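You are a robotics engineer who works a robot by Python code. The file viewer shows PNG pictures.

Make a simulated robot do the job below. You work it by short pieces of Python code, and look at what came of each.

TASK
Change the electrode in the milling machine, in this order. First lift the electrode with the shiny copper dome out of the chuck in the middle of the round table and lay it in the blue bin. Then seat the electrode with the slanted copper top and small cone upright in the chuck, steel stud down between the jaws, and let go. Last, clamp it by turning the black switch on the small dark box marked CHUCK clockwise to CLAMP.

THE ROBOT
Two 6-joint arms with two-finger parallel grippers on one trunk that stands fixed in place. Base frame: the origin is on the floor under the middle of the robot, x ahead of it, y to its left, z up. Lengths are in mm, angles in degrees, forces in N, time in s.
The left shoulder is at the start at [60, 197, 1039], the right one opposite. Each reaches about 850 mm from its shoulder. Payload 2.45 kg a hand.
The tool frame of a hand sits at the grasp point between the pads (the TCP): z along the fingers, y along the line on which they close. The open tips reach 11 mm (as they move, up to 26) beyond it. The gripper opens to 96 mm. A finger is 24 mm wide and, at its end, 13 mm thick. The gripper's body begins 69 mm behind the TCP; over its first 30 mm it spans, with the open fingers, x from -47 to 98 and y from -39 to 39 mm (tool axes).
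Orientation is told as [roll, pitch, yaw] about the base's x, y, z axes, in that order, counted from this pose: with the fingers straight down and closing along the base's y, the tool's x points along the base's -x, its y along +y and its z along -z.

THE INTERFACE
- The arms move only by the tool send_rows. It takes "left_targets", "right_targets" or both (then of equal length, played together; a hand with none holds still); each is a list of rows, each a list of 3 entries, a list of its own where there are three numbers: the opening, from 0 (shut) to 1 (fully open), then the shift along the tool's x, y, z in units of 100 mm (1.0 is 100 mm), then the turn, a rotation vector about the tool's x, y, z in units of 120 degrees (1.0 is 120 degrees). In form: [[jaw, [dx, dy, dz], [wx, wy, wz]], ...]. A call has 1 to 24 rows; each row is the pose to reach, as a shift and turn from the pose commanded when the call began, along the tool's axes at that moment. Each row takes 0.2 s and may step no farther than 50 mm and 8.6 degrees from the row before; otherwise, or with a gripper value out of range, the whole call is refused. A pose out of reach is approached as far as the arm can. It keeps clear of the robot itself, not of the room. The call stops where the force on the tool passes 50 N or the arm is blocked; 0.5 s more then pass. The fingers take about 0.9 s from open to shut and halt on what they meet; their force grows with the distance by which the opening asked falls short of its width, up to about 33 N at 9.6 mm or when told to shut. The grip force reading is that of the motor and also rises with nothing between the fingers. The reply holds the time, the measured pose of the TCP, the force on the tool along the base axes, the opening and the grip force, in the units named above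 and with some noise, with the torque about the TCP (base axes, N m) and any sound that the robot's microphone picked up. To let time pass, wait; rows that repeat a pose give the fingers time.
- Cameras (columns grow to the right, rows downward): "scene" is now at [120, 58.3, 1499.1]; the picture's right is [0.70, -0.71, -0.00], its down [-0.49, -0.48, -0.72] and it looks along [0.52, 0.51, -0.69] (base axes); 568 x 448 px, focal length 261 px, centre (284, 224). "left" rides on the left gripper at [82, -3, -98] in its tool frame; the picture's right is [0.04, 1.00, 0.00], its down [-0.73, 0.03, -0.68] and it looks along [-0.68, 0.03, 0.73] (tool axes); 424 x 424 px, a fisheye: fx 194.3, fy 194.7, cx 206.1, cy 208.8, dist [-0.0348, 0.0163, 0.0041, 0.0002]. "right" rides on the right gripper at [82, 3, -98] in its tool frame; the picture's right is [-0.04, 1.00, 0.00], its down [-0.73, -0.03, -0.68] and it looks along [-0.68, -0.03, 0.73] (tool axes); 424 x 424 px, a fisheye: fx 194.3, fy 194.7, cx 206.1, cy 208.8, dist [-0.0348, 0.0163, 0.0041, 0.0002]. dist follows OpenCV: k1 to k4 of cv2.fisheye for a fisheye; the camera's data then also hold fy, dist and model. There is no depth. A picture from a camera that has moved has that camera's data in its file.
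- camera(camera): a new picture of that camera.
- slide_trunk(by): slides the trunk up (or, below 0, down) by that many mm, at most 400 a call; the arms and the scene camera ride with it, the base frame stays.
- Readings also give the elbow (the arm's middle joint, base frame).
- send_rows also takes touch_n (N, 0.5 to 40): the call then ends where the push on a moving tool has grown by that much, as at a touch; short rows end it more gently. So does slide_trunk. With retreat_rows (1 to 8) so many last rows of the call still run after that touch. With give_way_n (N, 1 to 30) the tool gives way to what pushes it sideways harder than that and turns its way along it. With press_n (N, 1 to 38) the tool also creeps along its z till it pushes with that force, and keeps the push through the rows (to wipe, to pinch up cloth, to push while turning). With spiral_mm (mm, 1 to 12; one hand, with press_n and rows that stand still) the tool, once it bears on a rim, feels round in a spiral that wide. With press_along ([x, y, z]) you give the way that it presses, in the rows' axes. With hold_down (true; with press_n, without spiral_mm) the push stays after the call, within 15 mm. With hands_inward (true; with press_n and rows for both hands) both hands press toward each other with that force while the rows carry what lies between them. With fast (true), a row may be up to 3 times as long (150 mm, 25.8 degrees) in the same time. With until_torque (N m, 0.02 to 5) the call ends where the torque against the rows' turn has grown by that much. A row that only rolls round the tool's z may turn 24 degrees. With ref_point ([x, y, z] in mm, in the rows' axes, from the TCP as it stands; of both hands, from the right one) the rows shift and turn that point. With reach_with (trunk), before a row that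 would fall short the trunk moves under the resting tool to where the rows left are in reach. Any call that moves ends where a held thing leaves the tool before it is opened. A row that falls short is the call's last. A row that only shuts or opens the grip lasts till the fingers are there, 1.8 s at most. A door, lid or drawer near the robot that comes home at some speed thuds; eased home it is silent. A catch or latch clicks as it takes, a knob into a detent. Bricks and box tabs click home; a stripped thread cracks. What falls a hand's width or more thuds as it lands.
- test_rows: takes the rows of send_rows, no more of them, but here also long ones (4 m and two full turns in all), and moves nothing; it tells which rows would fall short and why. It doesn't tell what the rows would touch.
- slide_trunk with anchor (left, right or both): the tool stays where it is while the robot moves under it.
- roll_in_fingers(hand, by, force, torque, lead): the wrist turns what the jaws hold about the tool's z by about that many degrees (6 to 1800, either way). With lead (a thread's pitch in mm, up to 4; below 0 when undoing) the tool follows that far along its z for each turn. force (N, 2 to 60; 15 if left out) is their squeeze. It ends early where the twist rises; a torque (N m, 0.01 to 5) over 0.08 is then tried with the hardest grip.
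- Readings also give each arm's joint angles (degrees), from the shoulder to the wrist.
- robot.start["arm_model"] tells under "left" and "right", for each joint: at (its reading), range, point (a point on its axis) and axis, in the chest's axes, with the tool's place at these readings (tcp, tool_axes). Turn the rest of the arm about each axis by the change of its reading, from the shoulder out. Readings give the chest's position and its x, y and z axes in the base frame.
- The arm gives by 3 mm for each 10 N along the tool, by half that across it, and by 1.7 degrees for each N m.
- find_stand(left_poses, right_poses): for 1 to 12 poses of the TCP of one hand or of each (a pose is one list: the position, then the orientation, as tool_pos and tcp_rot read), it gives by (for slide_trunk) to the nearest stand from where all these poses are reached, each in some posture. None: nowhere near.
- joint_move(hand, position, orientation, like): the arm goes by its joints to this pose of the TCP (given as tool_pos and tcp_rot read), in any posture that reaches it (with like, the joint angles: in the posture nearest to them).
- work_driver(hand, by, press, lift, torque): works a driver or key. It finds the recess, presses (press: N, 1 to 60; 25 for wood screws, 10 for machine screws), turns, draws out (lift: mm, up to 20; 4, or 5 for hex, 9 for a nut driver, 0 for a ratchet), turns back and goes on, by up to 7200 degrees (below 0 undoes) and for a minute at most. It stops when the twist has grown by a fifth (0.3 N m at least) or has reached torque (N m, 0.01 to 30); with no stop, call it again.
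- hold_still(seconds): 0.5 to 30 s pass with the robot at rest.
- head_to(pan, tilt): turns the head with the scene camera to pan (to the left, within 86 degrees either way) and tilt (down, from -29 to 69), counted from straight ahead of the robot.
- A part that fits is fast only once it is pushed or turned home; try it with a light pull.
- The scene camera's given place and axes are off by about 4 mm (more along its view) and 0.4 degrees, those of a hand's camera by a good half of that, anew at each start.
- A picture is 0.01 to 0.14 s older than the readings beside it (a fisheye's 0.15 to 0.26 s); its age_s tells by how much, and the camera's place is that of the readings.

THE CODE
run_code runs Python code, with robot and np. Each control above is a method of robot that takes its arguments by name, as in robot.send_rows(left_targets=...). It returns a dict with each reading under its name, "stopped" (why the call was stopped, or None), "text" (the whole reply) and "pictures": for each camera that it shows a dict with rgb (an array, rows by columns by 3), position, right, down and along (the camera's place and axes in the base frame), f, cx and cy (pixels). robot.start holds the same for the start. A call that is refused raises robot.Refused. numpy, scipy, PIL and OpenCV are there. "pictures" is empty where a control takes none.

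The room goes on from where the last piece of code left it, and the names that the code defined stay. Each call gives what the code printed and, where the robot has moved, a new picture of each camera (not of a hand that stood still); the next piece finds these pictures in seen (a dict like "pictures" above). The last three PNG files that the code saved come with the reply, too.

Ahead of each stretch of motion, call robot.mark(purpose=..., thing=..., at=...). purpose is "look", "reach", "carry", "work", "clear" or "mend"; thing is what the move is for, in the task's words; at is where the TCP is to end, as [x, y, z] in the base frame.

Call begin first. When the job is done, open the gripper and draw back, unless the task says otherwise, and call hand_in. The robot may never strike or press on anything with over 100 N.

Request:
begin()

```text
The code runs in /workdir/runs/start0.
t: 0.0
left_tool_pos: [312.6, 352.9, 1278.9]
left_tcp_rot: [-0.1, -0.1, -0.1]
left_wrist_force: [0.0, -0.3, 0.3]
left_wrist_torque: [-0.01, 0.02, 0.01]
left_gripper_width: 96.0
left_finger_force: 0.0
left_joint angles: [-2.7, -4.8, 0.0, 70.2, -21.9, 113.9, -6.5]
left_elbow: [67.4, 310.2, 1353.9]
right_tool_pos: [371.0, -0.4, 1258.2]
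right_tcp_rot: [0.0, 0.0, 0.0]
right_wrist_force: [0.6, -0.3, 0.1]
right_wrist_torque: [0.03, 0.01, -0.02]
right_gripper_width: 96.0
right_finger_force: 0.0
right_joint angles: [-47.4, 25.9, 0.0, 58.8, -14.3, 109.8, 44.2]
right_elbow: [182.0, -172.5, 1353.2]
trunk travel left (down, up): [-514.0, 76.0]
chest position: [0.9, -0.6, 1037.3]
chest axes: [[1.0, 0.0, -0.0004], [0.0, 1.0, 0.0], [0.0004, 0.0, 1.0]]
head pan, tilt: [44.4, 43.7]
at 0 s; pictures: scene, right, left
```

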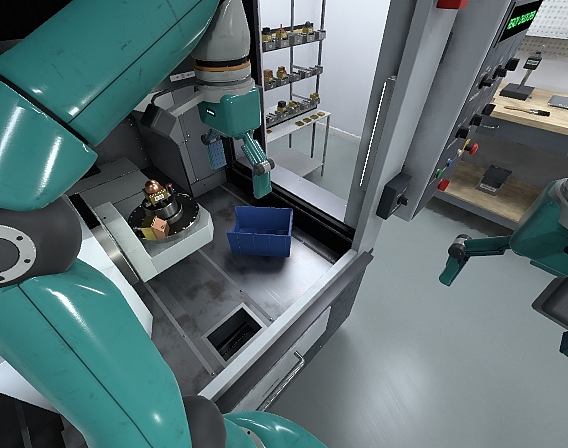

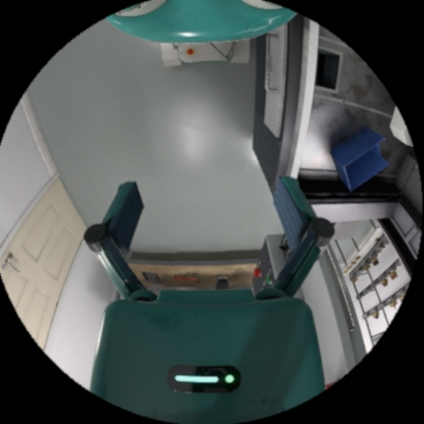

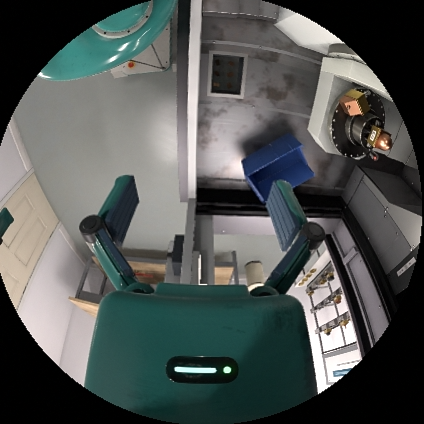

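```python
from PIL import Image
import cv2, json
S=robot.start
print(S.keys())
for k,p in S['pictures'].items():
    print(k,{a:b for a,b in p.items() if a!='rgb'})
print(json.dumps(S['arm_model'],default=str))
def save(p,name,box=None,s=3):
    im=Image.fromarray(p['rgb'])
    if box: im=im.crop(box)
    im=im.resize((int(im.width*s),int(im.height*s)),Image.BICUBIC); im.save(name)
save(S['pictures']['scene'],'a.png',None,2.5)
save(S['pictures']['scene'],'b.png',(100,150,230,280),8)
save(S['pictures']['left'],'c.png',(300,60,424,184),8)
```

```text
dict_keys(['stopped', 'text', 't', 'left_tool_pos', 'left_tcp_rot', 'left_wrist_force', 'left_wrist_torque', 'left_gripper_width', 'left_finger_force', 'left_joint angles', 'left_elbow', 'right_tool_pos', 'right_tcp_rot', 'right_wrist_force', 'right_wrist_torque', 'right_gripper_width', 'right_finger_force', 'right_joint angles', 'right_elbow', 'trunk travel left (down, up)', 'chest position', 'chest axes', 'head pan, tilt', 'pictures', 'arm_model'])
scene {'position': array([ 120. ,   58.3, 1499.1]), 'right': array([ 7.001e-01, -7.140e-01, -2.000e-04]), 'down': array([-0.4938, -0.484 , -0.7225]), 'along': array([ 0.5157,  0.5059, -0.6914]), 'f': 260.8, 'cx': 284.0, 'cy': 224.0, 'age_s': 0.024}
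right {'position': array([ 289.2,    3.5, 1355.6]), 'right': array([0.0382, 0.9993, 0.    ]), 'down': array([ 0.7334, -0.028 ,  0.6792]), 'along': array([ 0.6788, -0.026 , -0.7339]), 'f': 194.3, 'cx': 206.1, 'cy': 208.8, 'fy': 194.7, 'dist': array([-0.0348,  0.0163,  0.0041,  0.0002]), 'model': 'fisheye', 'age_s': 0.173}
left {'position': array([ 229.1,  351.4, 1376.5]), 'right': array([-0.0397,  0.9992, -0.002 ]), 'down': array([0.7334, 0.0304, 0.6792]), 'along': array([ 0.6787,  0.0254, -0.734 ]), 'f': 194.3, 'cx': 206.1, 'cy': 208.8, 'fy': 194.7, 'dist': array([-0.0348,  0.0163,  0.0041,  0.0002]), 'model': 'fisheye', 'age_s': 0.21}
{"left": {"at": [-2.65, -4.82, 0.0, 70.17, -21.94, 113.88, -6.48], "range": [[-129.0, 129.0], [-84.0, 118.0], [0.0, 0.0], [2.0, 147.0], [-164.0, 164.0], [-115.0, 115.0], [-172.0, 172.0]], "point": [[59.7, 142.9, -147.0], [59.6, 197.2, 1.5], [51.1, 231.8, 95.4], [66.7, 312.3, 317.8], [134.7, 333.4, 385.0], [310.8, 353.5, 463.9], [310.9, 353.4, 393.9]], "axis": [[-0.0003, 0.3429, 0.9394], [0.0464, 0.9384, -0.3425], [0.0, 0.0, 0.0], [0.0464, 0.9384, -0.3425], [-0.9077, -0.1036, -0.4066], [-0.1128, 0.9936, -0.0013], [-0.002, 0.0011, 1.0]], "slides": [false, false, false, false, false, false, false], "tcp": [311.2, 353.3, 242.3], "tool_axes": [[-1.0, 0.0002, -0.002], [0.0002, 1.0, -0.0011], [0.002, -0.0011, -1.0]]}, "right": {"at": [-47.37, 25.87, 0.0, 58.78, -14.28, 109.8, 44.22], "range": [[-129.0, 129.0], [-84.0, 118.0], [0.0, 0.0], [2.0, 147.0], [-164.0, 164.0], [-115.0, 115.0], [-172.0, 172.0]], "point": [[59.7, -143.0, -147.0], [59.6, -197.2, 1.5], [89.3, -197.9, 97.5], [180.1, -172.2, 314.9], [239.3, -126.7, 378.2], [370.1, 0.6, 444.0], [370.1, 0.6, 374.0]], "axis": [[0.0003, 0.3429, -0.9394], [-0.7359, 0.6362, 0.232], [0.0, 0.0, 0.0], [-0.7359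, 0.6362, 0.232], [0.6742, 0.6562, 0.3391], [-0.6975, 0.7166, -0.0001], [0.0003, 0.0002, -1.0]], "slides": [false, false, false, false, false, false, false], "tcp": [370.2, 0.6, 222.4], "tool_axes": [[-1.0, -0.0001, -0.0003], [-0.0001, 1.0, 0.0002], [0.0003, 0.0002, -1.0]]}}
at 0 s; pictures: a.png, b.png, c.png
```

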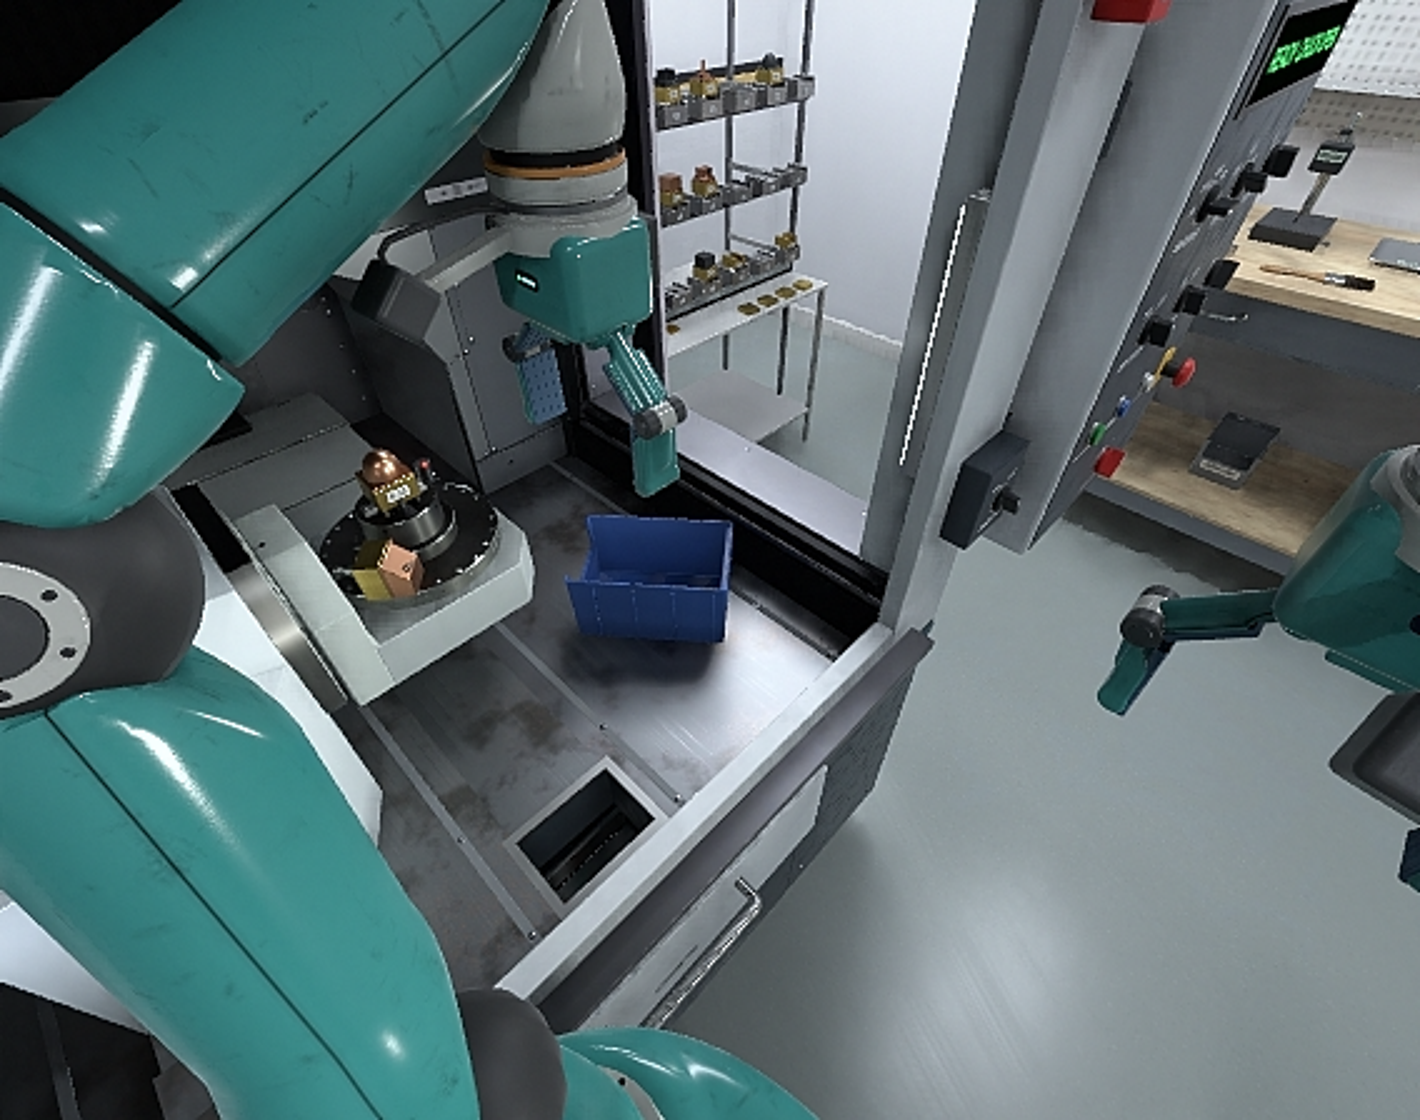

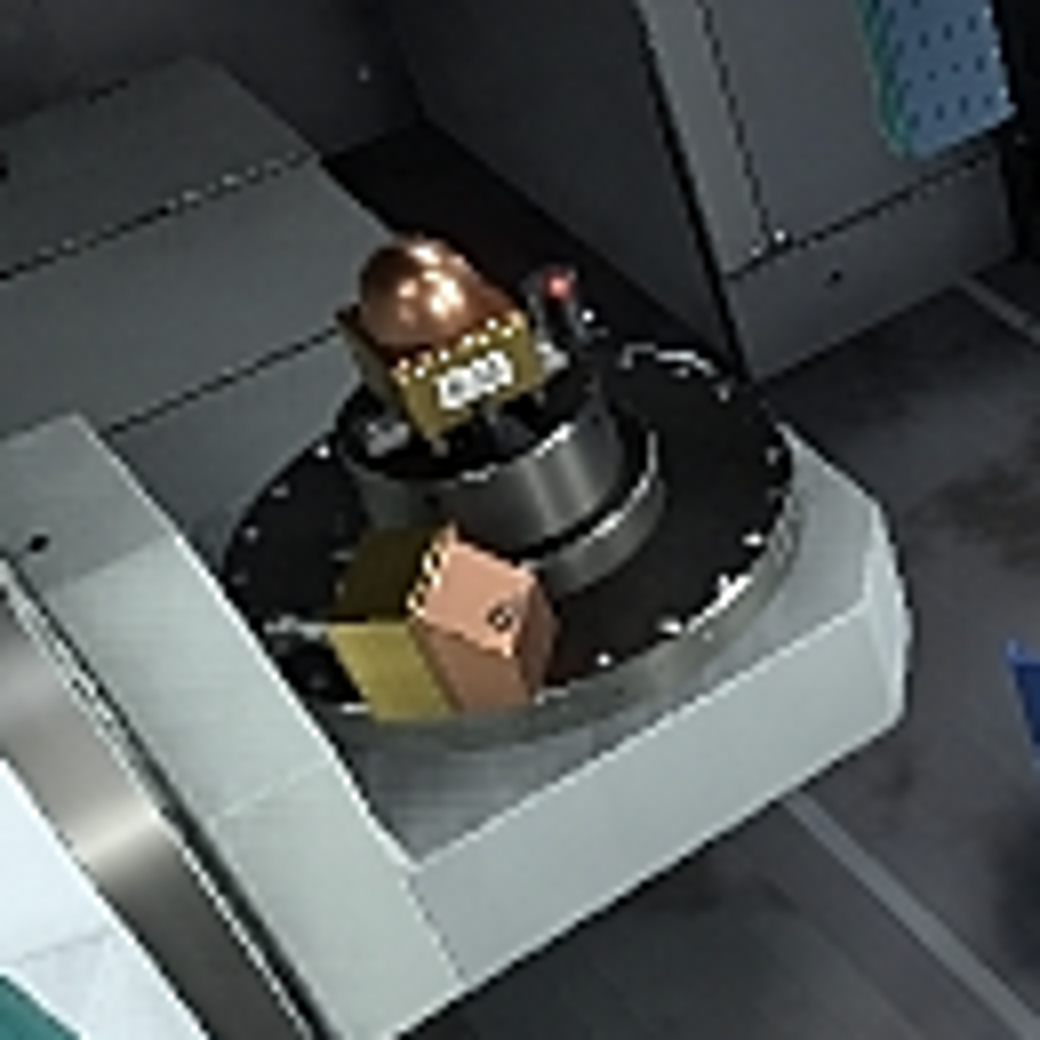

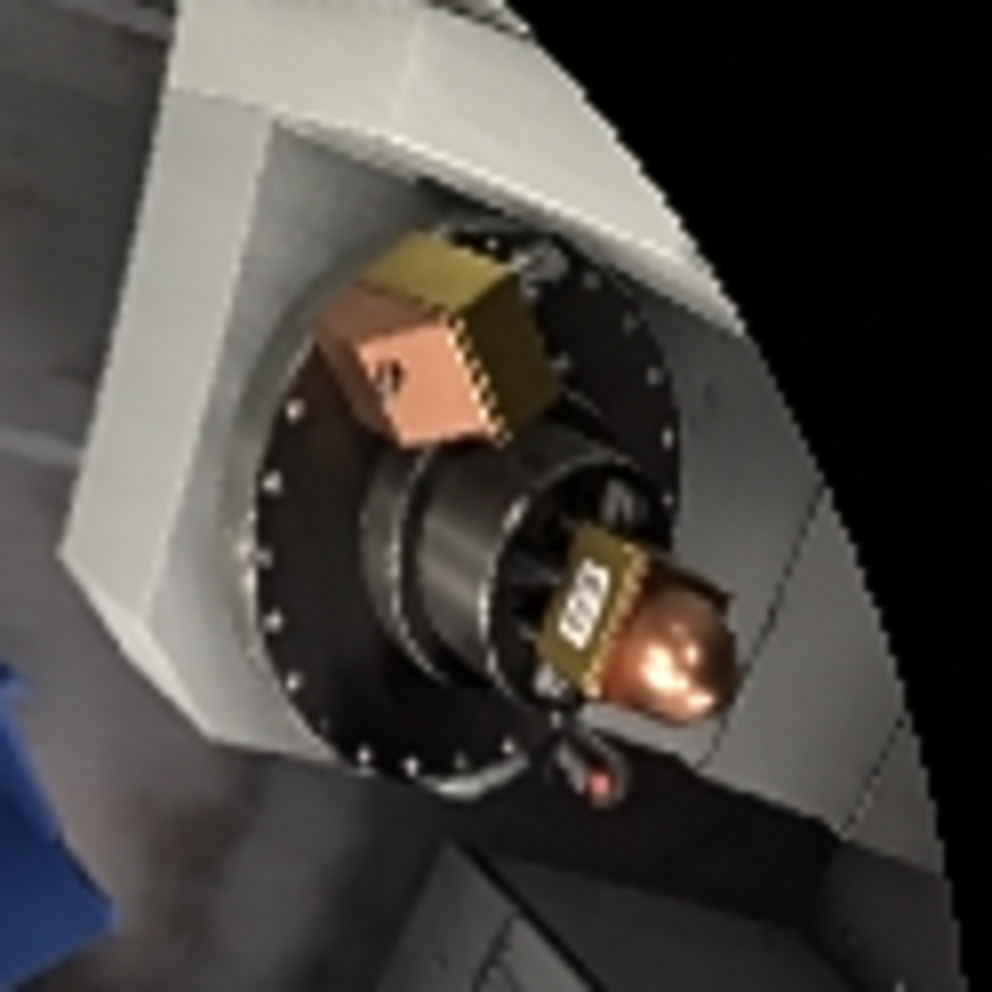

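```python
from scipy.spatial.transform import Rotation as Rot
from scipy.optimize import least_squares
np.set_printoptions(precision=2,suppress=True)
def camR(p): 
    M=np.array([p['right'],p['down'],p['along']],float).T
    u,s,vt=np.linalg.svd(M); return u@vt
def ray(p,u,v):
    if p.get('model')=='fisheye':
        x=(u-p['cx'])/p['f']; y=(v-p['cy'])/p['fy']; td=np.hypot(x,y); k=p['dist']; t=td
        for _ in range(20):
            g=t*(1+k[0]*t**2+k[1]*t**4+k[2]*t**6+k[3]*t**8)-td
            t-=g/(1+3*k[0]*t**2+5*k[1]*t**4+7*k[2]*t**6+9*k[3]*t**8)
        d=np.array([np.sin(t)*x/max(td,1e-9),np.sin(t)*y/max(td,1e-9),np.cos(t)])
    else:
        d=np.array([(u-p['cx'])/p['f'],(v-p['cy'])/p['f'],1.]); d/=np.linalg.norm(d)
    return np.array(p['position'],float),camR(p)@d
def proj(p,X):
    X=np.atleast_2d(np.array(X,float)); c=(X-np.array(p['position']))@camR(p)
    if p.get('model')=='fisheye':
        r=np.hypot(c[:,0],c[:,1]); t=np.arctan2(r,c[:,2]); k=p['dist']
        td=t*(1+k[0]*t**2+k[1]*t**4+k[2]*t**6+k[3]*t**8)
        r=np.maximum(r,1e-9)
        return np.c_[p['cx']+p['f']*td*c[:,0]/r,p['cy']+p['fy']*td*c[:,1]/r]
    return np.c_[p['cx']+p['f']*c[:,0]/c[:,2],p['cy']+p['f']*c[:,1]/c[:,2]]
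def tri(*obs):
    A=np.zeros((3,3));b=np.zeros(3); rs=[ray(*o) for o in obs]
    for o,d in rs:
        P=np.eye(3)-np.outer(d,d);A+=P;b+=P@o
    X=np.linalg.solve(A,b)
    return X,[round(float(np.linalg.norm(np.cross(X-o,d))),1) for o,d in rs]
def onz(p,u,v,z):
    o,d=ray(p,u,v); return o+d*(z-o[2])/d[2]
sc0=S['pictures']['scene'];L0=S['pictures']['left'];R0=S['pictures']['right']
B=lambda x,y:(100+x/8-.5,150+y/8-.5); C=lambda x,y:(300+x/8-.5,60+y/8-.5)
for n,b,c in [('dome',(420,295),(672,660)),('red',(558,286),(598,783)),('label',(475,380),(585,603)),('cone',(502,617),(388,375)),('brass corner',(410,620),(448,315)),('brass c2',(450,530),(505,440)),('br3',(330,625),(515,270)),('stud',(280,630),(545,262)),('cu',(508,652),(358,348)),('brasstop1',(400,372),(642,550)),('brasstop2',(525,315),(590,695))]:
    print(n,tri((sc0,*B(*b)),(L0,*C(*c))))
save(L0,'a.png',None,3); save(R0,'b.png',None,3); save(sc0,'c.png',(360,150,440,230),10)
```

```text
dome (array([ 297.57,  775.81, 1050.07]), [0.6, 0.6])
red (array([370.85, 859.91, 975.23]), [1.7, 1.7])
label (array([ 297.67,  757.98, 1020.78]), [2.4, 2.4])
cone (array([257.33, 691.43, 970.75]), [2.4, 2.4])
brass corner (array([230.99, 698.12, 983.27]), [2.0, 2.0])
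brass c2 (array([262.96, 738.49, 980.48]), [3.3, 3.3])
br3 (array([209.61, 720.42, 981.32]), [3.5, 3.5])
stud (array([200.11, 751.6 , 963.26]), [1.5, 1.5])
cu (array([253.07, 685.82, 959.7 ]), [2.4, 2.4])
brasstop1 (array([ 270.85,  741.07, 1048.91]), [2.8, 2.8])
brasstop2 (array([ 321.79,  755.24, 1039.21]), [2.9, 2.9])
at 0 s; pictures: a.png, b.png, c.png
```

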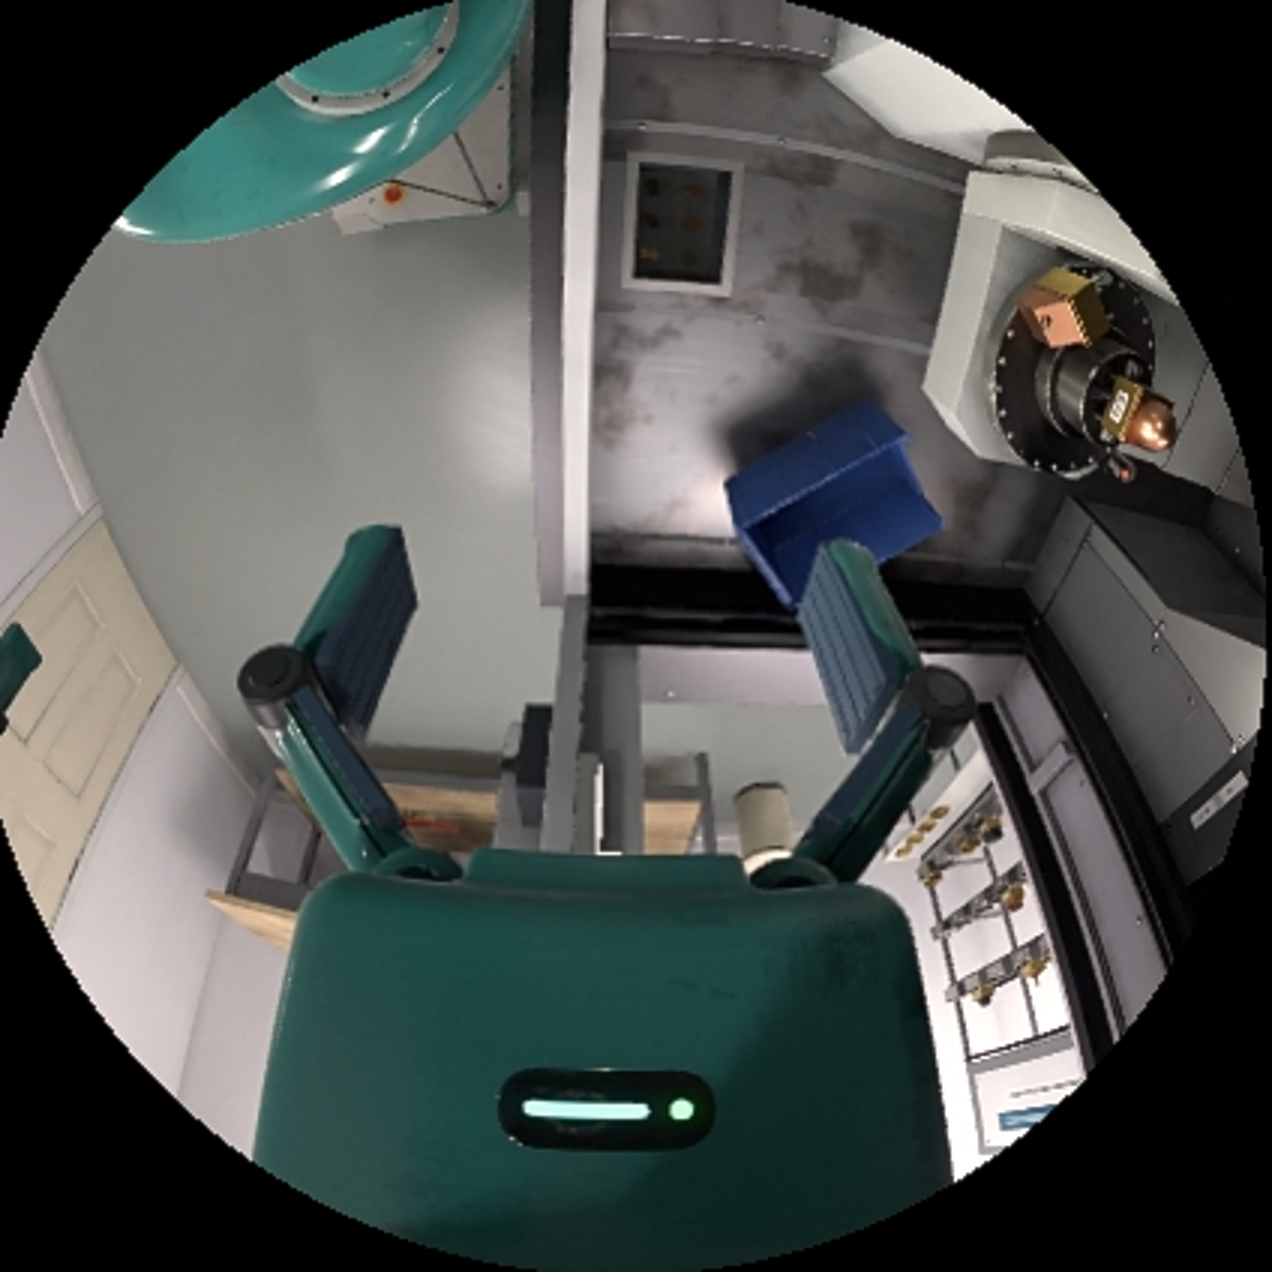

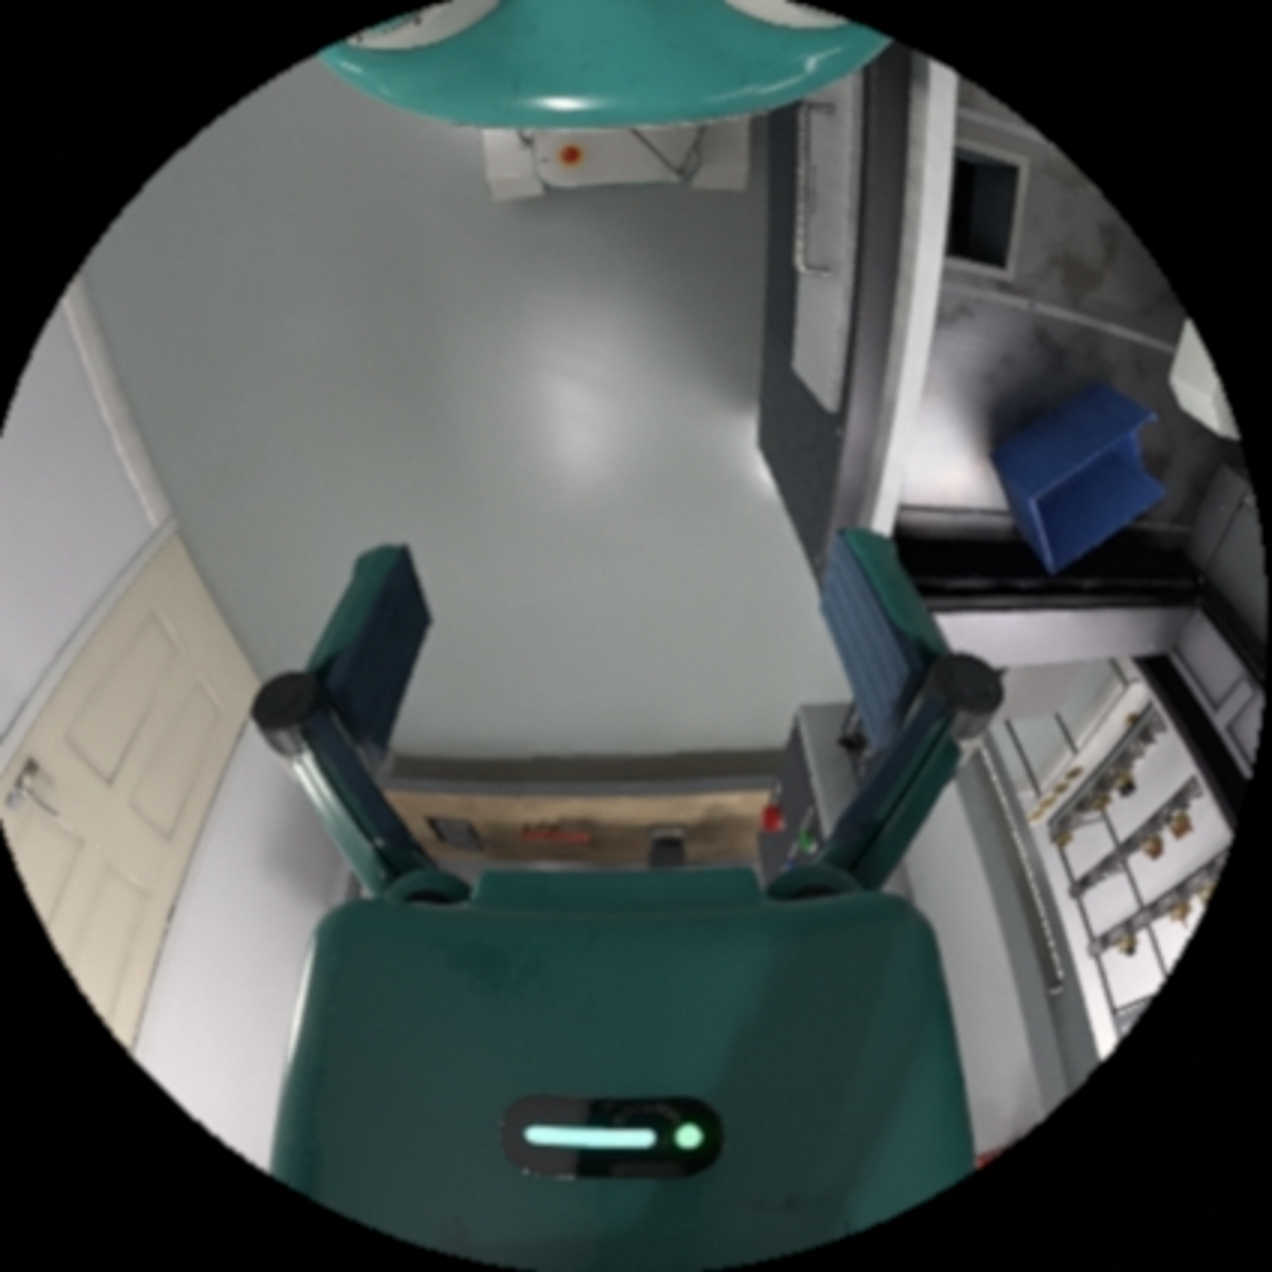

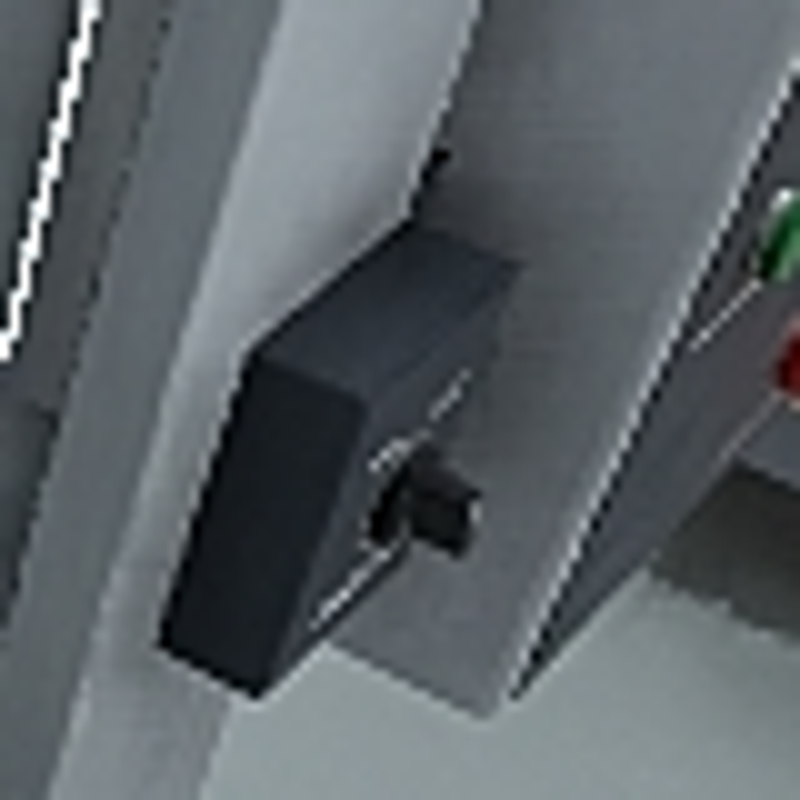

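```python
A=lambda x,y:(x/2.5-.5,y/2.5-.5); T3=lambda x,y:(x/3-.5,y/3-.5); D=lambda x,y:(360+x/10-.5,150+y/10-.5)
print('bin near-right top',tri((sc0,*A(728,590)),(L0,*T3(743,527)),(R0,*T3(1035,497))))
print('bin far-right top',tri((sc0,*A(732,521)),(L0,*T3(793,610)),(R0,*T3(1053,572))))
print('bin near-left top',tri((sc0,*A(567,578)),(L0,*T3(911,437)),(R0,*T3(1157,414))))
print('bin far-left top',tri((sc0,*A(588,517)),(L0,*T3(943,525)),(R0,*T3(1165,492))))
print('bin near-right bot',tri((sc0,*A(724,641)),(L0,*T3(725,484)),(R0,*T3(993,458))))
print('bin near-left bot',tri((sc0,*A(581,635)),(L0,*T3(868,401)),(R0,*T3(1103,383))))
print('box top near front',tri((sc0,*D(362,400)),(L0,*T3(517,788))))
print('box top near back',tri((sc0,*D(250,355)),(L0,*T3(546,788))))
print('box bot near front',tri((sc0,*D(260,698)),(L0,*T3(524,706))))
print('box bot near back',tri((sc0,*D(160,645)),(L0,*T3(552,706))))
print('knob',tri((sc0,*D(465,520)),(L0,*T3(503,765)),(R0,*T3(843,742))))
print('sill end',tri((sc0,*A(880,624)),(L0,*T3(588,596))))
print('cradle corner',tri((sc0,*B(415,868)),(L0,*C(275,120))))
print('cradle corner2',tri((sc0,*B(905,715)),(L0,*C(62,555))))
print('cradle corner3',tri((sc0,*B(868,590)),(L0,*C(135,632))))
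print('cradle 4',tri((sc0,*B(328,762)),(L0,*C(398,140))))
print('cradle 5',tri((sc0,*B(215,818)),(L0,*C(425,5))))
print('bolt',tri((sc0,*B(604,660)),(L0,*C(295,408))))
print('bolt',tri((sc0,*B(670,627)),(L0,*C(272,483))))
print('bolt',tri((sc0,*B(752,540)),(L0,*C(272,620))))
```

```text
bin near-right top (array([578.12, 495.68, 834.8 ]), [15.0, 9.0, 6.4])
bin far-right top (array([689.89, 584.1 , 839.75]), [9.2, 4.6, 4.8])
bin near-left top (array([433.48, 662.17, 845.75]), [8.2, 4.8, 5.3])
bin far-left top (array([537.35, 744.32, 847.8 ]), [6.1, 3.6, 3.2])
bin near-right bot (array([578.03, 493.42, 728.74]), [9.2, 5.1, 4.4])
bin near-left bot (array([436.  , 655.48, 733.57]), [7.7, 4.3, 3.9])
box top near front (array([ 788.5 ,  258.83, 1042.95]), [3.3, 3.3])
box top near back (array([ 782.09,  292.04, 1045.24]), [3.6, 3.6])
box bot near front (array([781.67, 255.38, 930.45]), [4.2, 4.2])
box bot near back (array([778.18, 290.26, 932.62]), [5.0, 5.0])
knob (array([814.01, 232.27, 996.02]), [9.8, 3.4, 6.6])
sill end (array([750.72, 326.26, 754.44]), [3.6, 3.6])
cradle corner (array([189.46, 672.82, 903.53]), [3.9, 3.9])
cradle corner2 (array([382.43, 669.29, 836.73]), [5.5, 5.5])
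cradle corner3 (array([377.9 , 655.27, 924.7 ]), [3.1, 3.1])
cradle 4 (array([184.06, 682.28, 958.39]), [2.7, 2.7])
cradle 5 (array([144.53, 665.57, 976.76]), [4.2, 4.2])
bolt (array([282.91, 688.7 , 931.44]), [3.2, 3.2])
bolt (array([311.71, 692.28, 926.06]), [3.0, 3.0])
bolt (array([358.65, 705.52, 932.82]), [2.6, 2.6])
at 0 s; pictures: none, as the robot has not moved
```

```python
print(proj(sc0,[[297,785,z] for z in (1100,1200,1300,1400,1500)]))
robot.mark(purpose="look",thing="milling machine: room above the chuck",at=[312.6,352.9,1278.9])
r=robot.head_to(pan=66,tilt=25)
print(r['text'])
sc1=robot.camera(camera='scene')['pictures']['scene']
print({a:b for a,b in sc1.items() if a!='rgb'})
def gam(p,g=0.6):
    q=dict(p); q['rgb']=(255*(p['rgb']/255.)**g).astype(np.uint8); return q
save(gam(sc1),'a.png',None,2.5)
```

```text
[[143.87 170.49]
 [129.31 136.63]
 [111.37  94.93]
 [ 88.73  42.28]
 [ 59.26 -26.24]]
t: 1.2
left_tool_pos: [313.0, 352.9, 1278.8]
left_tcp_rot: [-0.1, -0.1, -0.1]
left_wrist_force: [1.0, -0.6, -0.6]
left_wrist_torque: [0.0, -0.02, 0.0]
left_gripper_width: 96.0
left_finger_force: 0.0
left_joint angles: [-2.6, -4.7, 0.0, 70.1, -21.9, 113.9, -6.5]
left_elbow: [68.2, 312.3, 1357.1]
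right_tool_pos: [371.4, -0.4, 1258.0]
right_tcp_rot: [0.0, 0.0, 0.0]
right_wrist_force: [0.4, -0.3, -0.7]
right_wrist_torque: [0.04, 0.01, 0.0]
right_gripper_width: 96.0
right_finger_force: 0.1
right_joint angles: [-47.3, 25.9, 0.0, 58.7, -14.3, 109.8, 44.2]
right_elbow: [182.0, -172.5, 1353.2]
trunk travel left (down, up): [-514.0, 76.0]
chest position: [0.9, -0.6, 1037.3]
chest axes: [[1.0, 0.0, -0.0004], [0.0, 1.0, 0.0], [0.0004, 0.0, 1.0]]
head pan, tilt: [66.0, 25.1]
{'position': array([  98.5,   85.2, 1528.1]), 'right': array([ 0.91, -0.41, -0.  ]), 'down': array([-0.17, -0.39, -0.91]), 'along': array([ 0.37,  0.83, -0.42]), 'f': 260.8, 'cx': 284.0, 'cy': 224.0, 'age_s': 0.045}
at 1 s; pictures: scene, a.png
```

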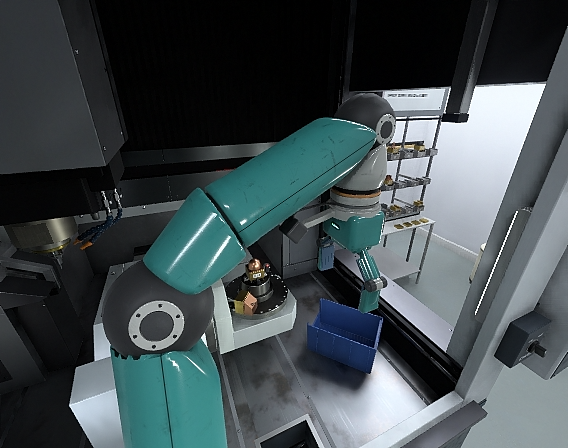

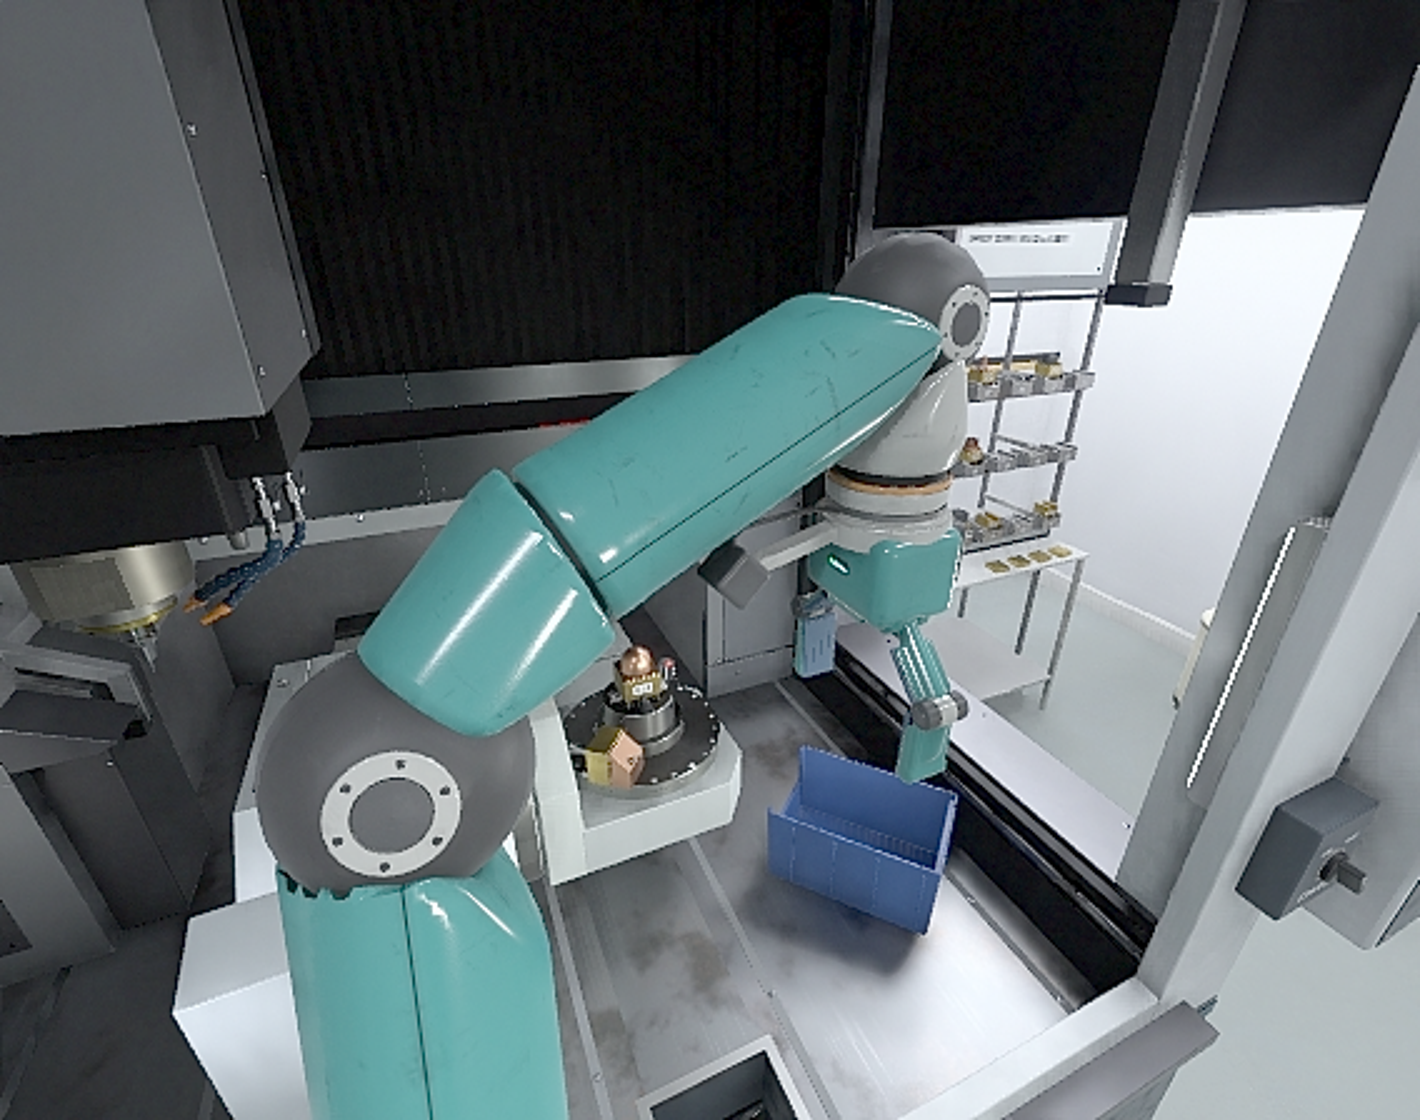

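```python
def avg(cam,n=5):
    ps=[robot.camera(camera=cam)['pictures'][cam] for _ in range(n)]
    q=dict(ps[0]); q['rgb']=np.mean([p['rgb'] for p in ps],0).round().astype(np.uint8)
    for k in('position','right','down','along'): q[k]=np.mean([p[k] for p in ps],0)
    return q
sc1=avg('scene');L1=avg('left');R1=avg('right')
print(L1['position'],L0['position'],R1['position'],R0['position'])
save(gam(sc1,.7),'a.png',(215,250,305,340),11)
save(gam(L1,.7),'b.png',(320,78,410,168),11)
save(gam(sc1,.7),'c.png',(488,300,568,380),12)
def ony(p,u,v,y):
    o,d=ray(p,u,v); return o+d*(y-o[1])/d[1]
print(ony(sc1,*A(152,660),785),ony(sc1,*A(262,413),660),ony(sc1,*A(318,345),900),ony(sc1,*A(300,520),785))
AM=S['arm_model']['left']
JI=[0,1,3,4,5,6]
def fk(q,chest=np.array([0.9,-0.6,1037.3])):
    R=np.eye(3);t=np.zeros(3);pts=[]
    for i in range(7):
        a=np.array(AM['axis'][i]);p=np.array(AM['point'][i])
        pts.append(R@p+t+chest)
        if np.linalg.norm(a)<.1: continue
        Ri=Rot.from_rotvec(a/np.linalg.norm(a)*np.radians(q[i]-AM['at'][i])).as_matrix()
        t=t+R@(p-Ri@p); R=R@Ri
    return R@np.array(AM['tcp'])+t+chest, R@np.array(AM['tool_axes']).T, np.array(pts)
R_0=np.diag([-1.,1,-1])
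def rpy2R(r): return Rot.from_euler('xyz',r,degrees=True).as_matrix()@R_0
def R2rpy(R): return Rot.from_matrix(R@R_0.T).as_euler('xyz',degrees=True)
LO=np.array([AM['range'][i][0] for i in JI]);HI=np.array([AM['range'][i][1] for i in JI])
def q7(x): return np.array([x[0],x[1],0,x[2],x[3],x[4],x[5]])
def ik(P,R,q0,cz=1037.3):
    ch=np.array([0.9,-0.6,cz])
    def f(x):
        p,r,_=fk(q7(x),ch); return np.r_[p-P,200*Rot.from_matrix(r@R.T).as_rotvec()]
    x0=np.clip(np.array(q0)[JI],LO+.01,HI-.01)
    s=least_squares(f,x0,bounds=(LO,HI),max_nfev=60)
    return q7(s.x),np.linalg.norm(s.fun)
print(fk(r['left_joint angles'])[:2])
```

```text
[ 229.6  351.4 1376.3] [ 229.1  351.4 1376.5] [ 289.6    3.6 1355.4] [ 289.2    3.5 1355.6]
[-177.66  785.   1177.22] [  -8.05  660.   1423.59] [  13.56  900.   1444.69] [ -25.7   785.   1297.01]
(array([ 312.64,  352.65, 1279.32]), array([[-1.,  0.,  0.],
       [ 0.,  1., -0.],
       [-0., -0., -1.]]))
at 1 s; pictures: a.png, b.png, c.png
```

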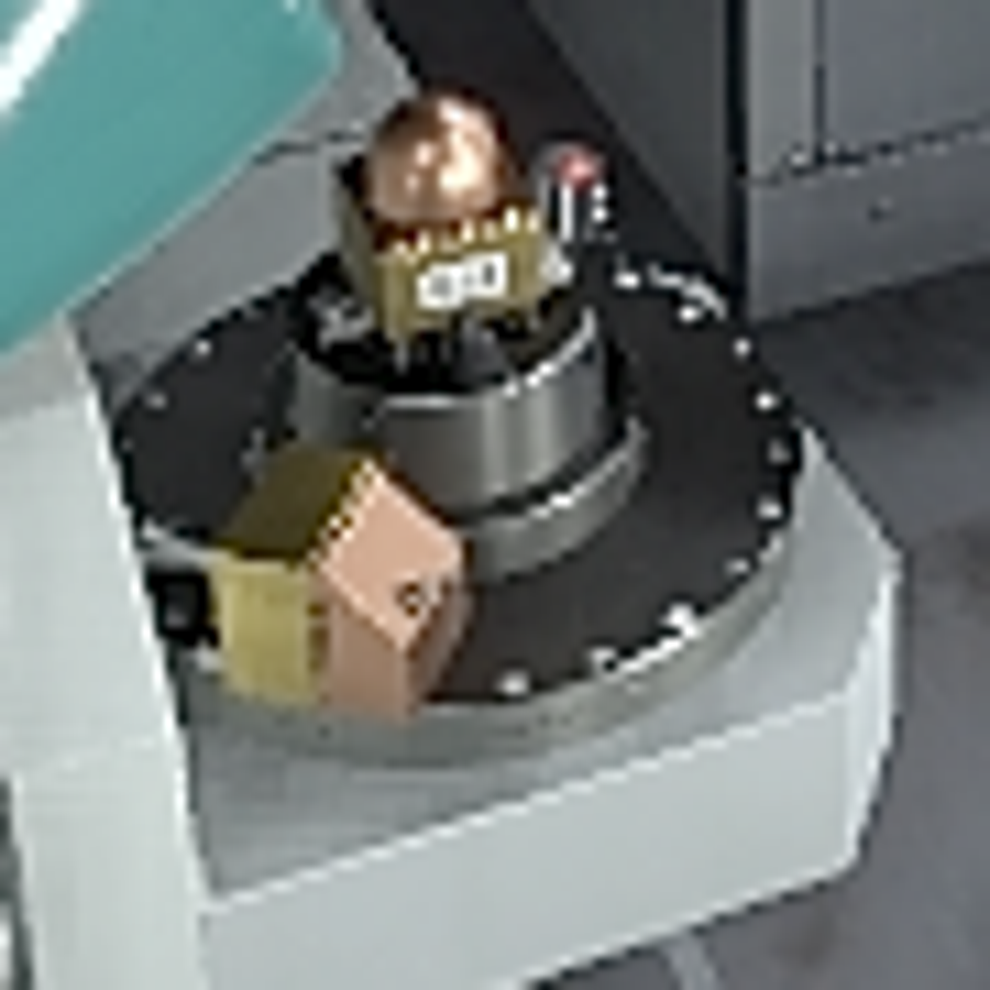

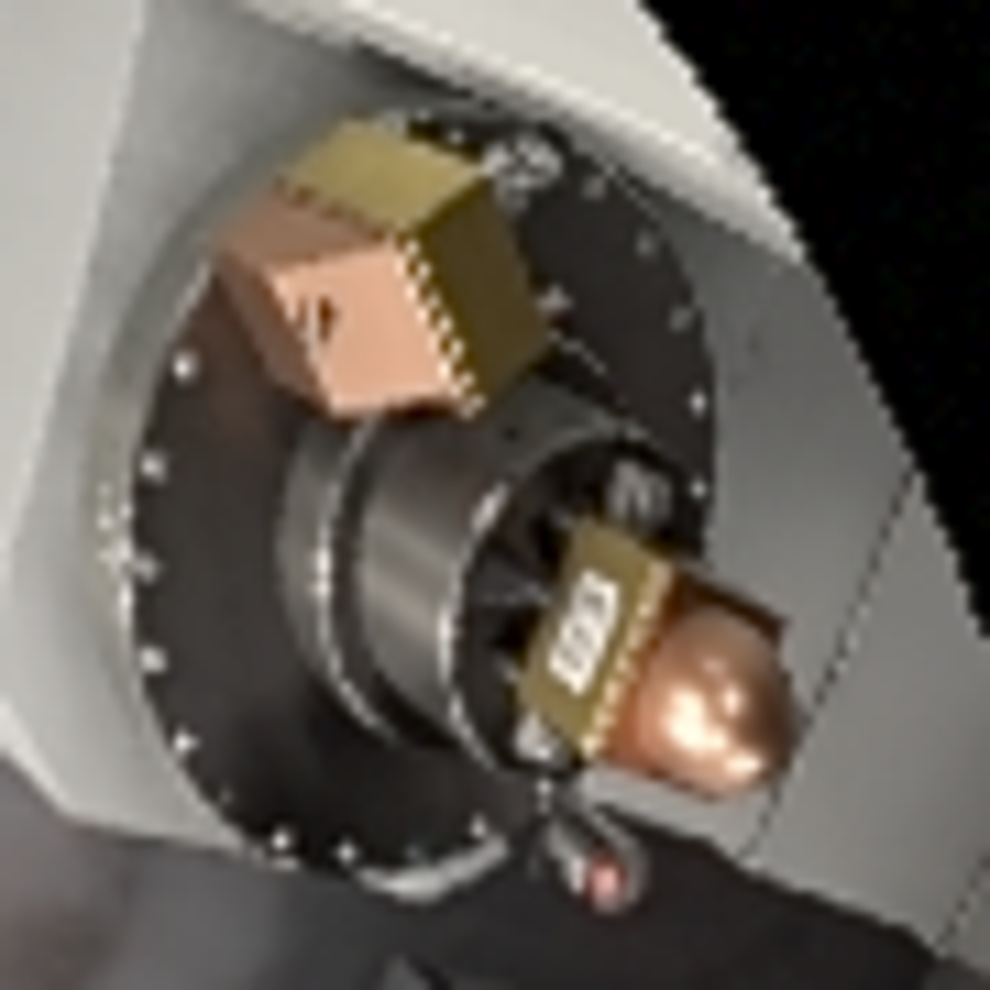

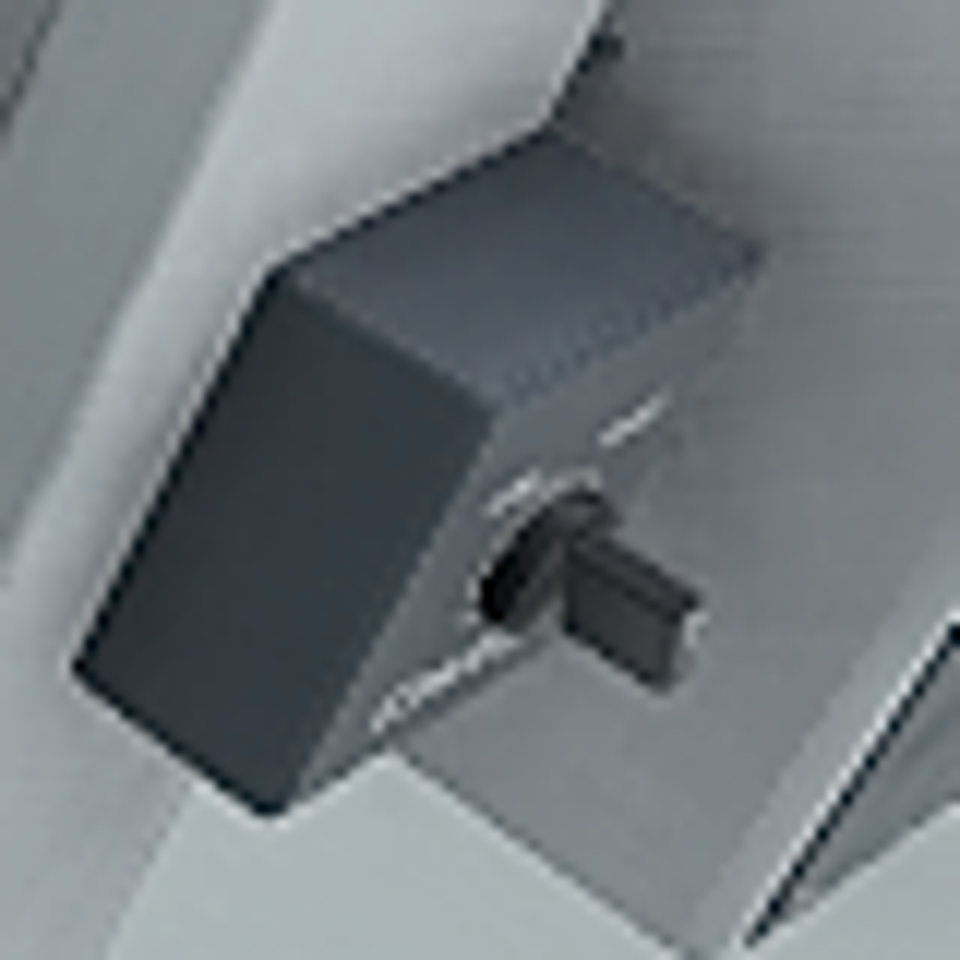

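```python
save(gam(sc1,.6),'a.png',(295,288,395,388),10)
save(gam(L1,.6),'b.png',(230,120,330,220),10)
save(gam(R1,.6),'c.png',(310,110,410,210),10)
```

```text
at 1 s; pictures: a.png, b.png, c.png
```

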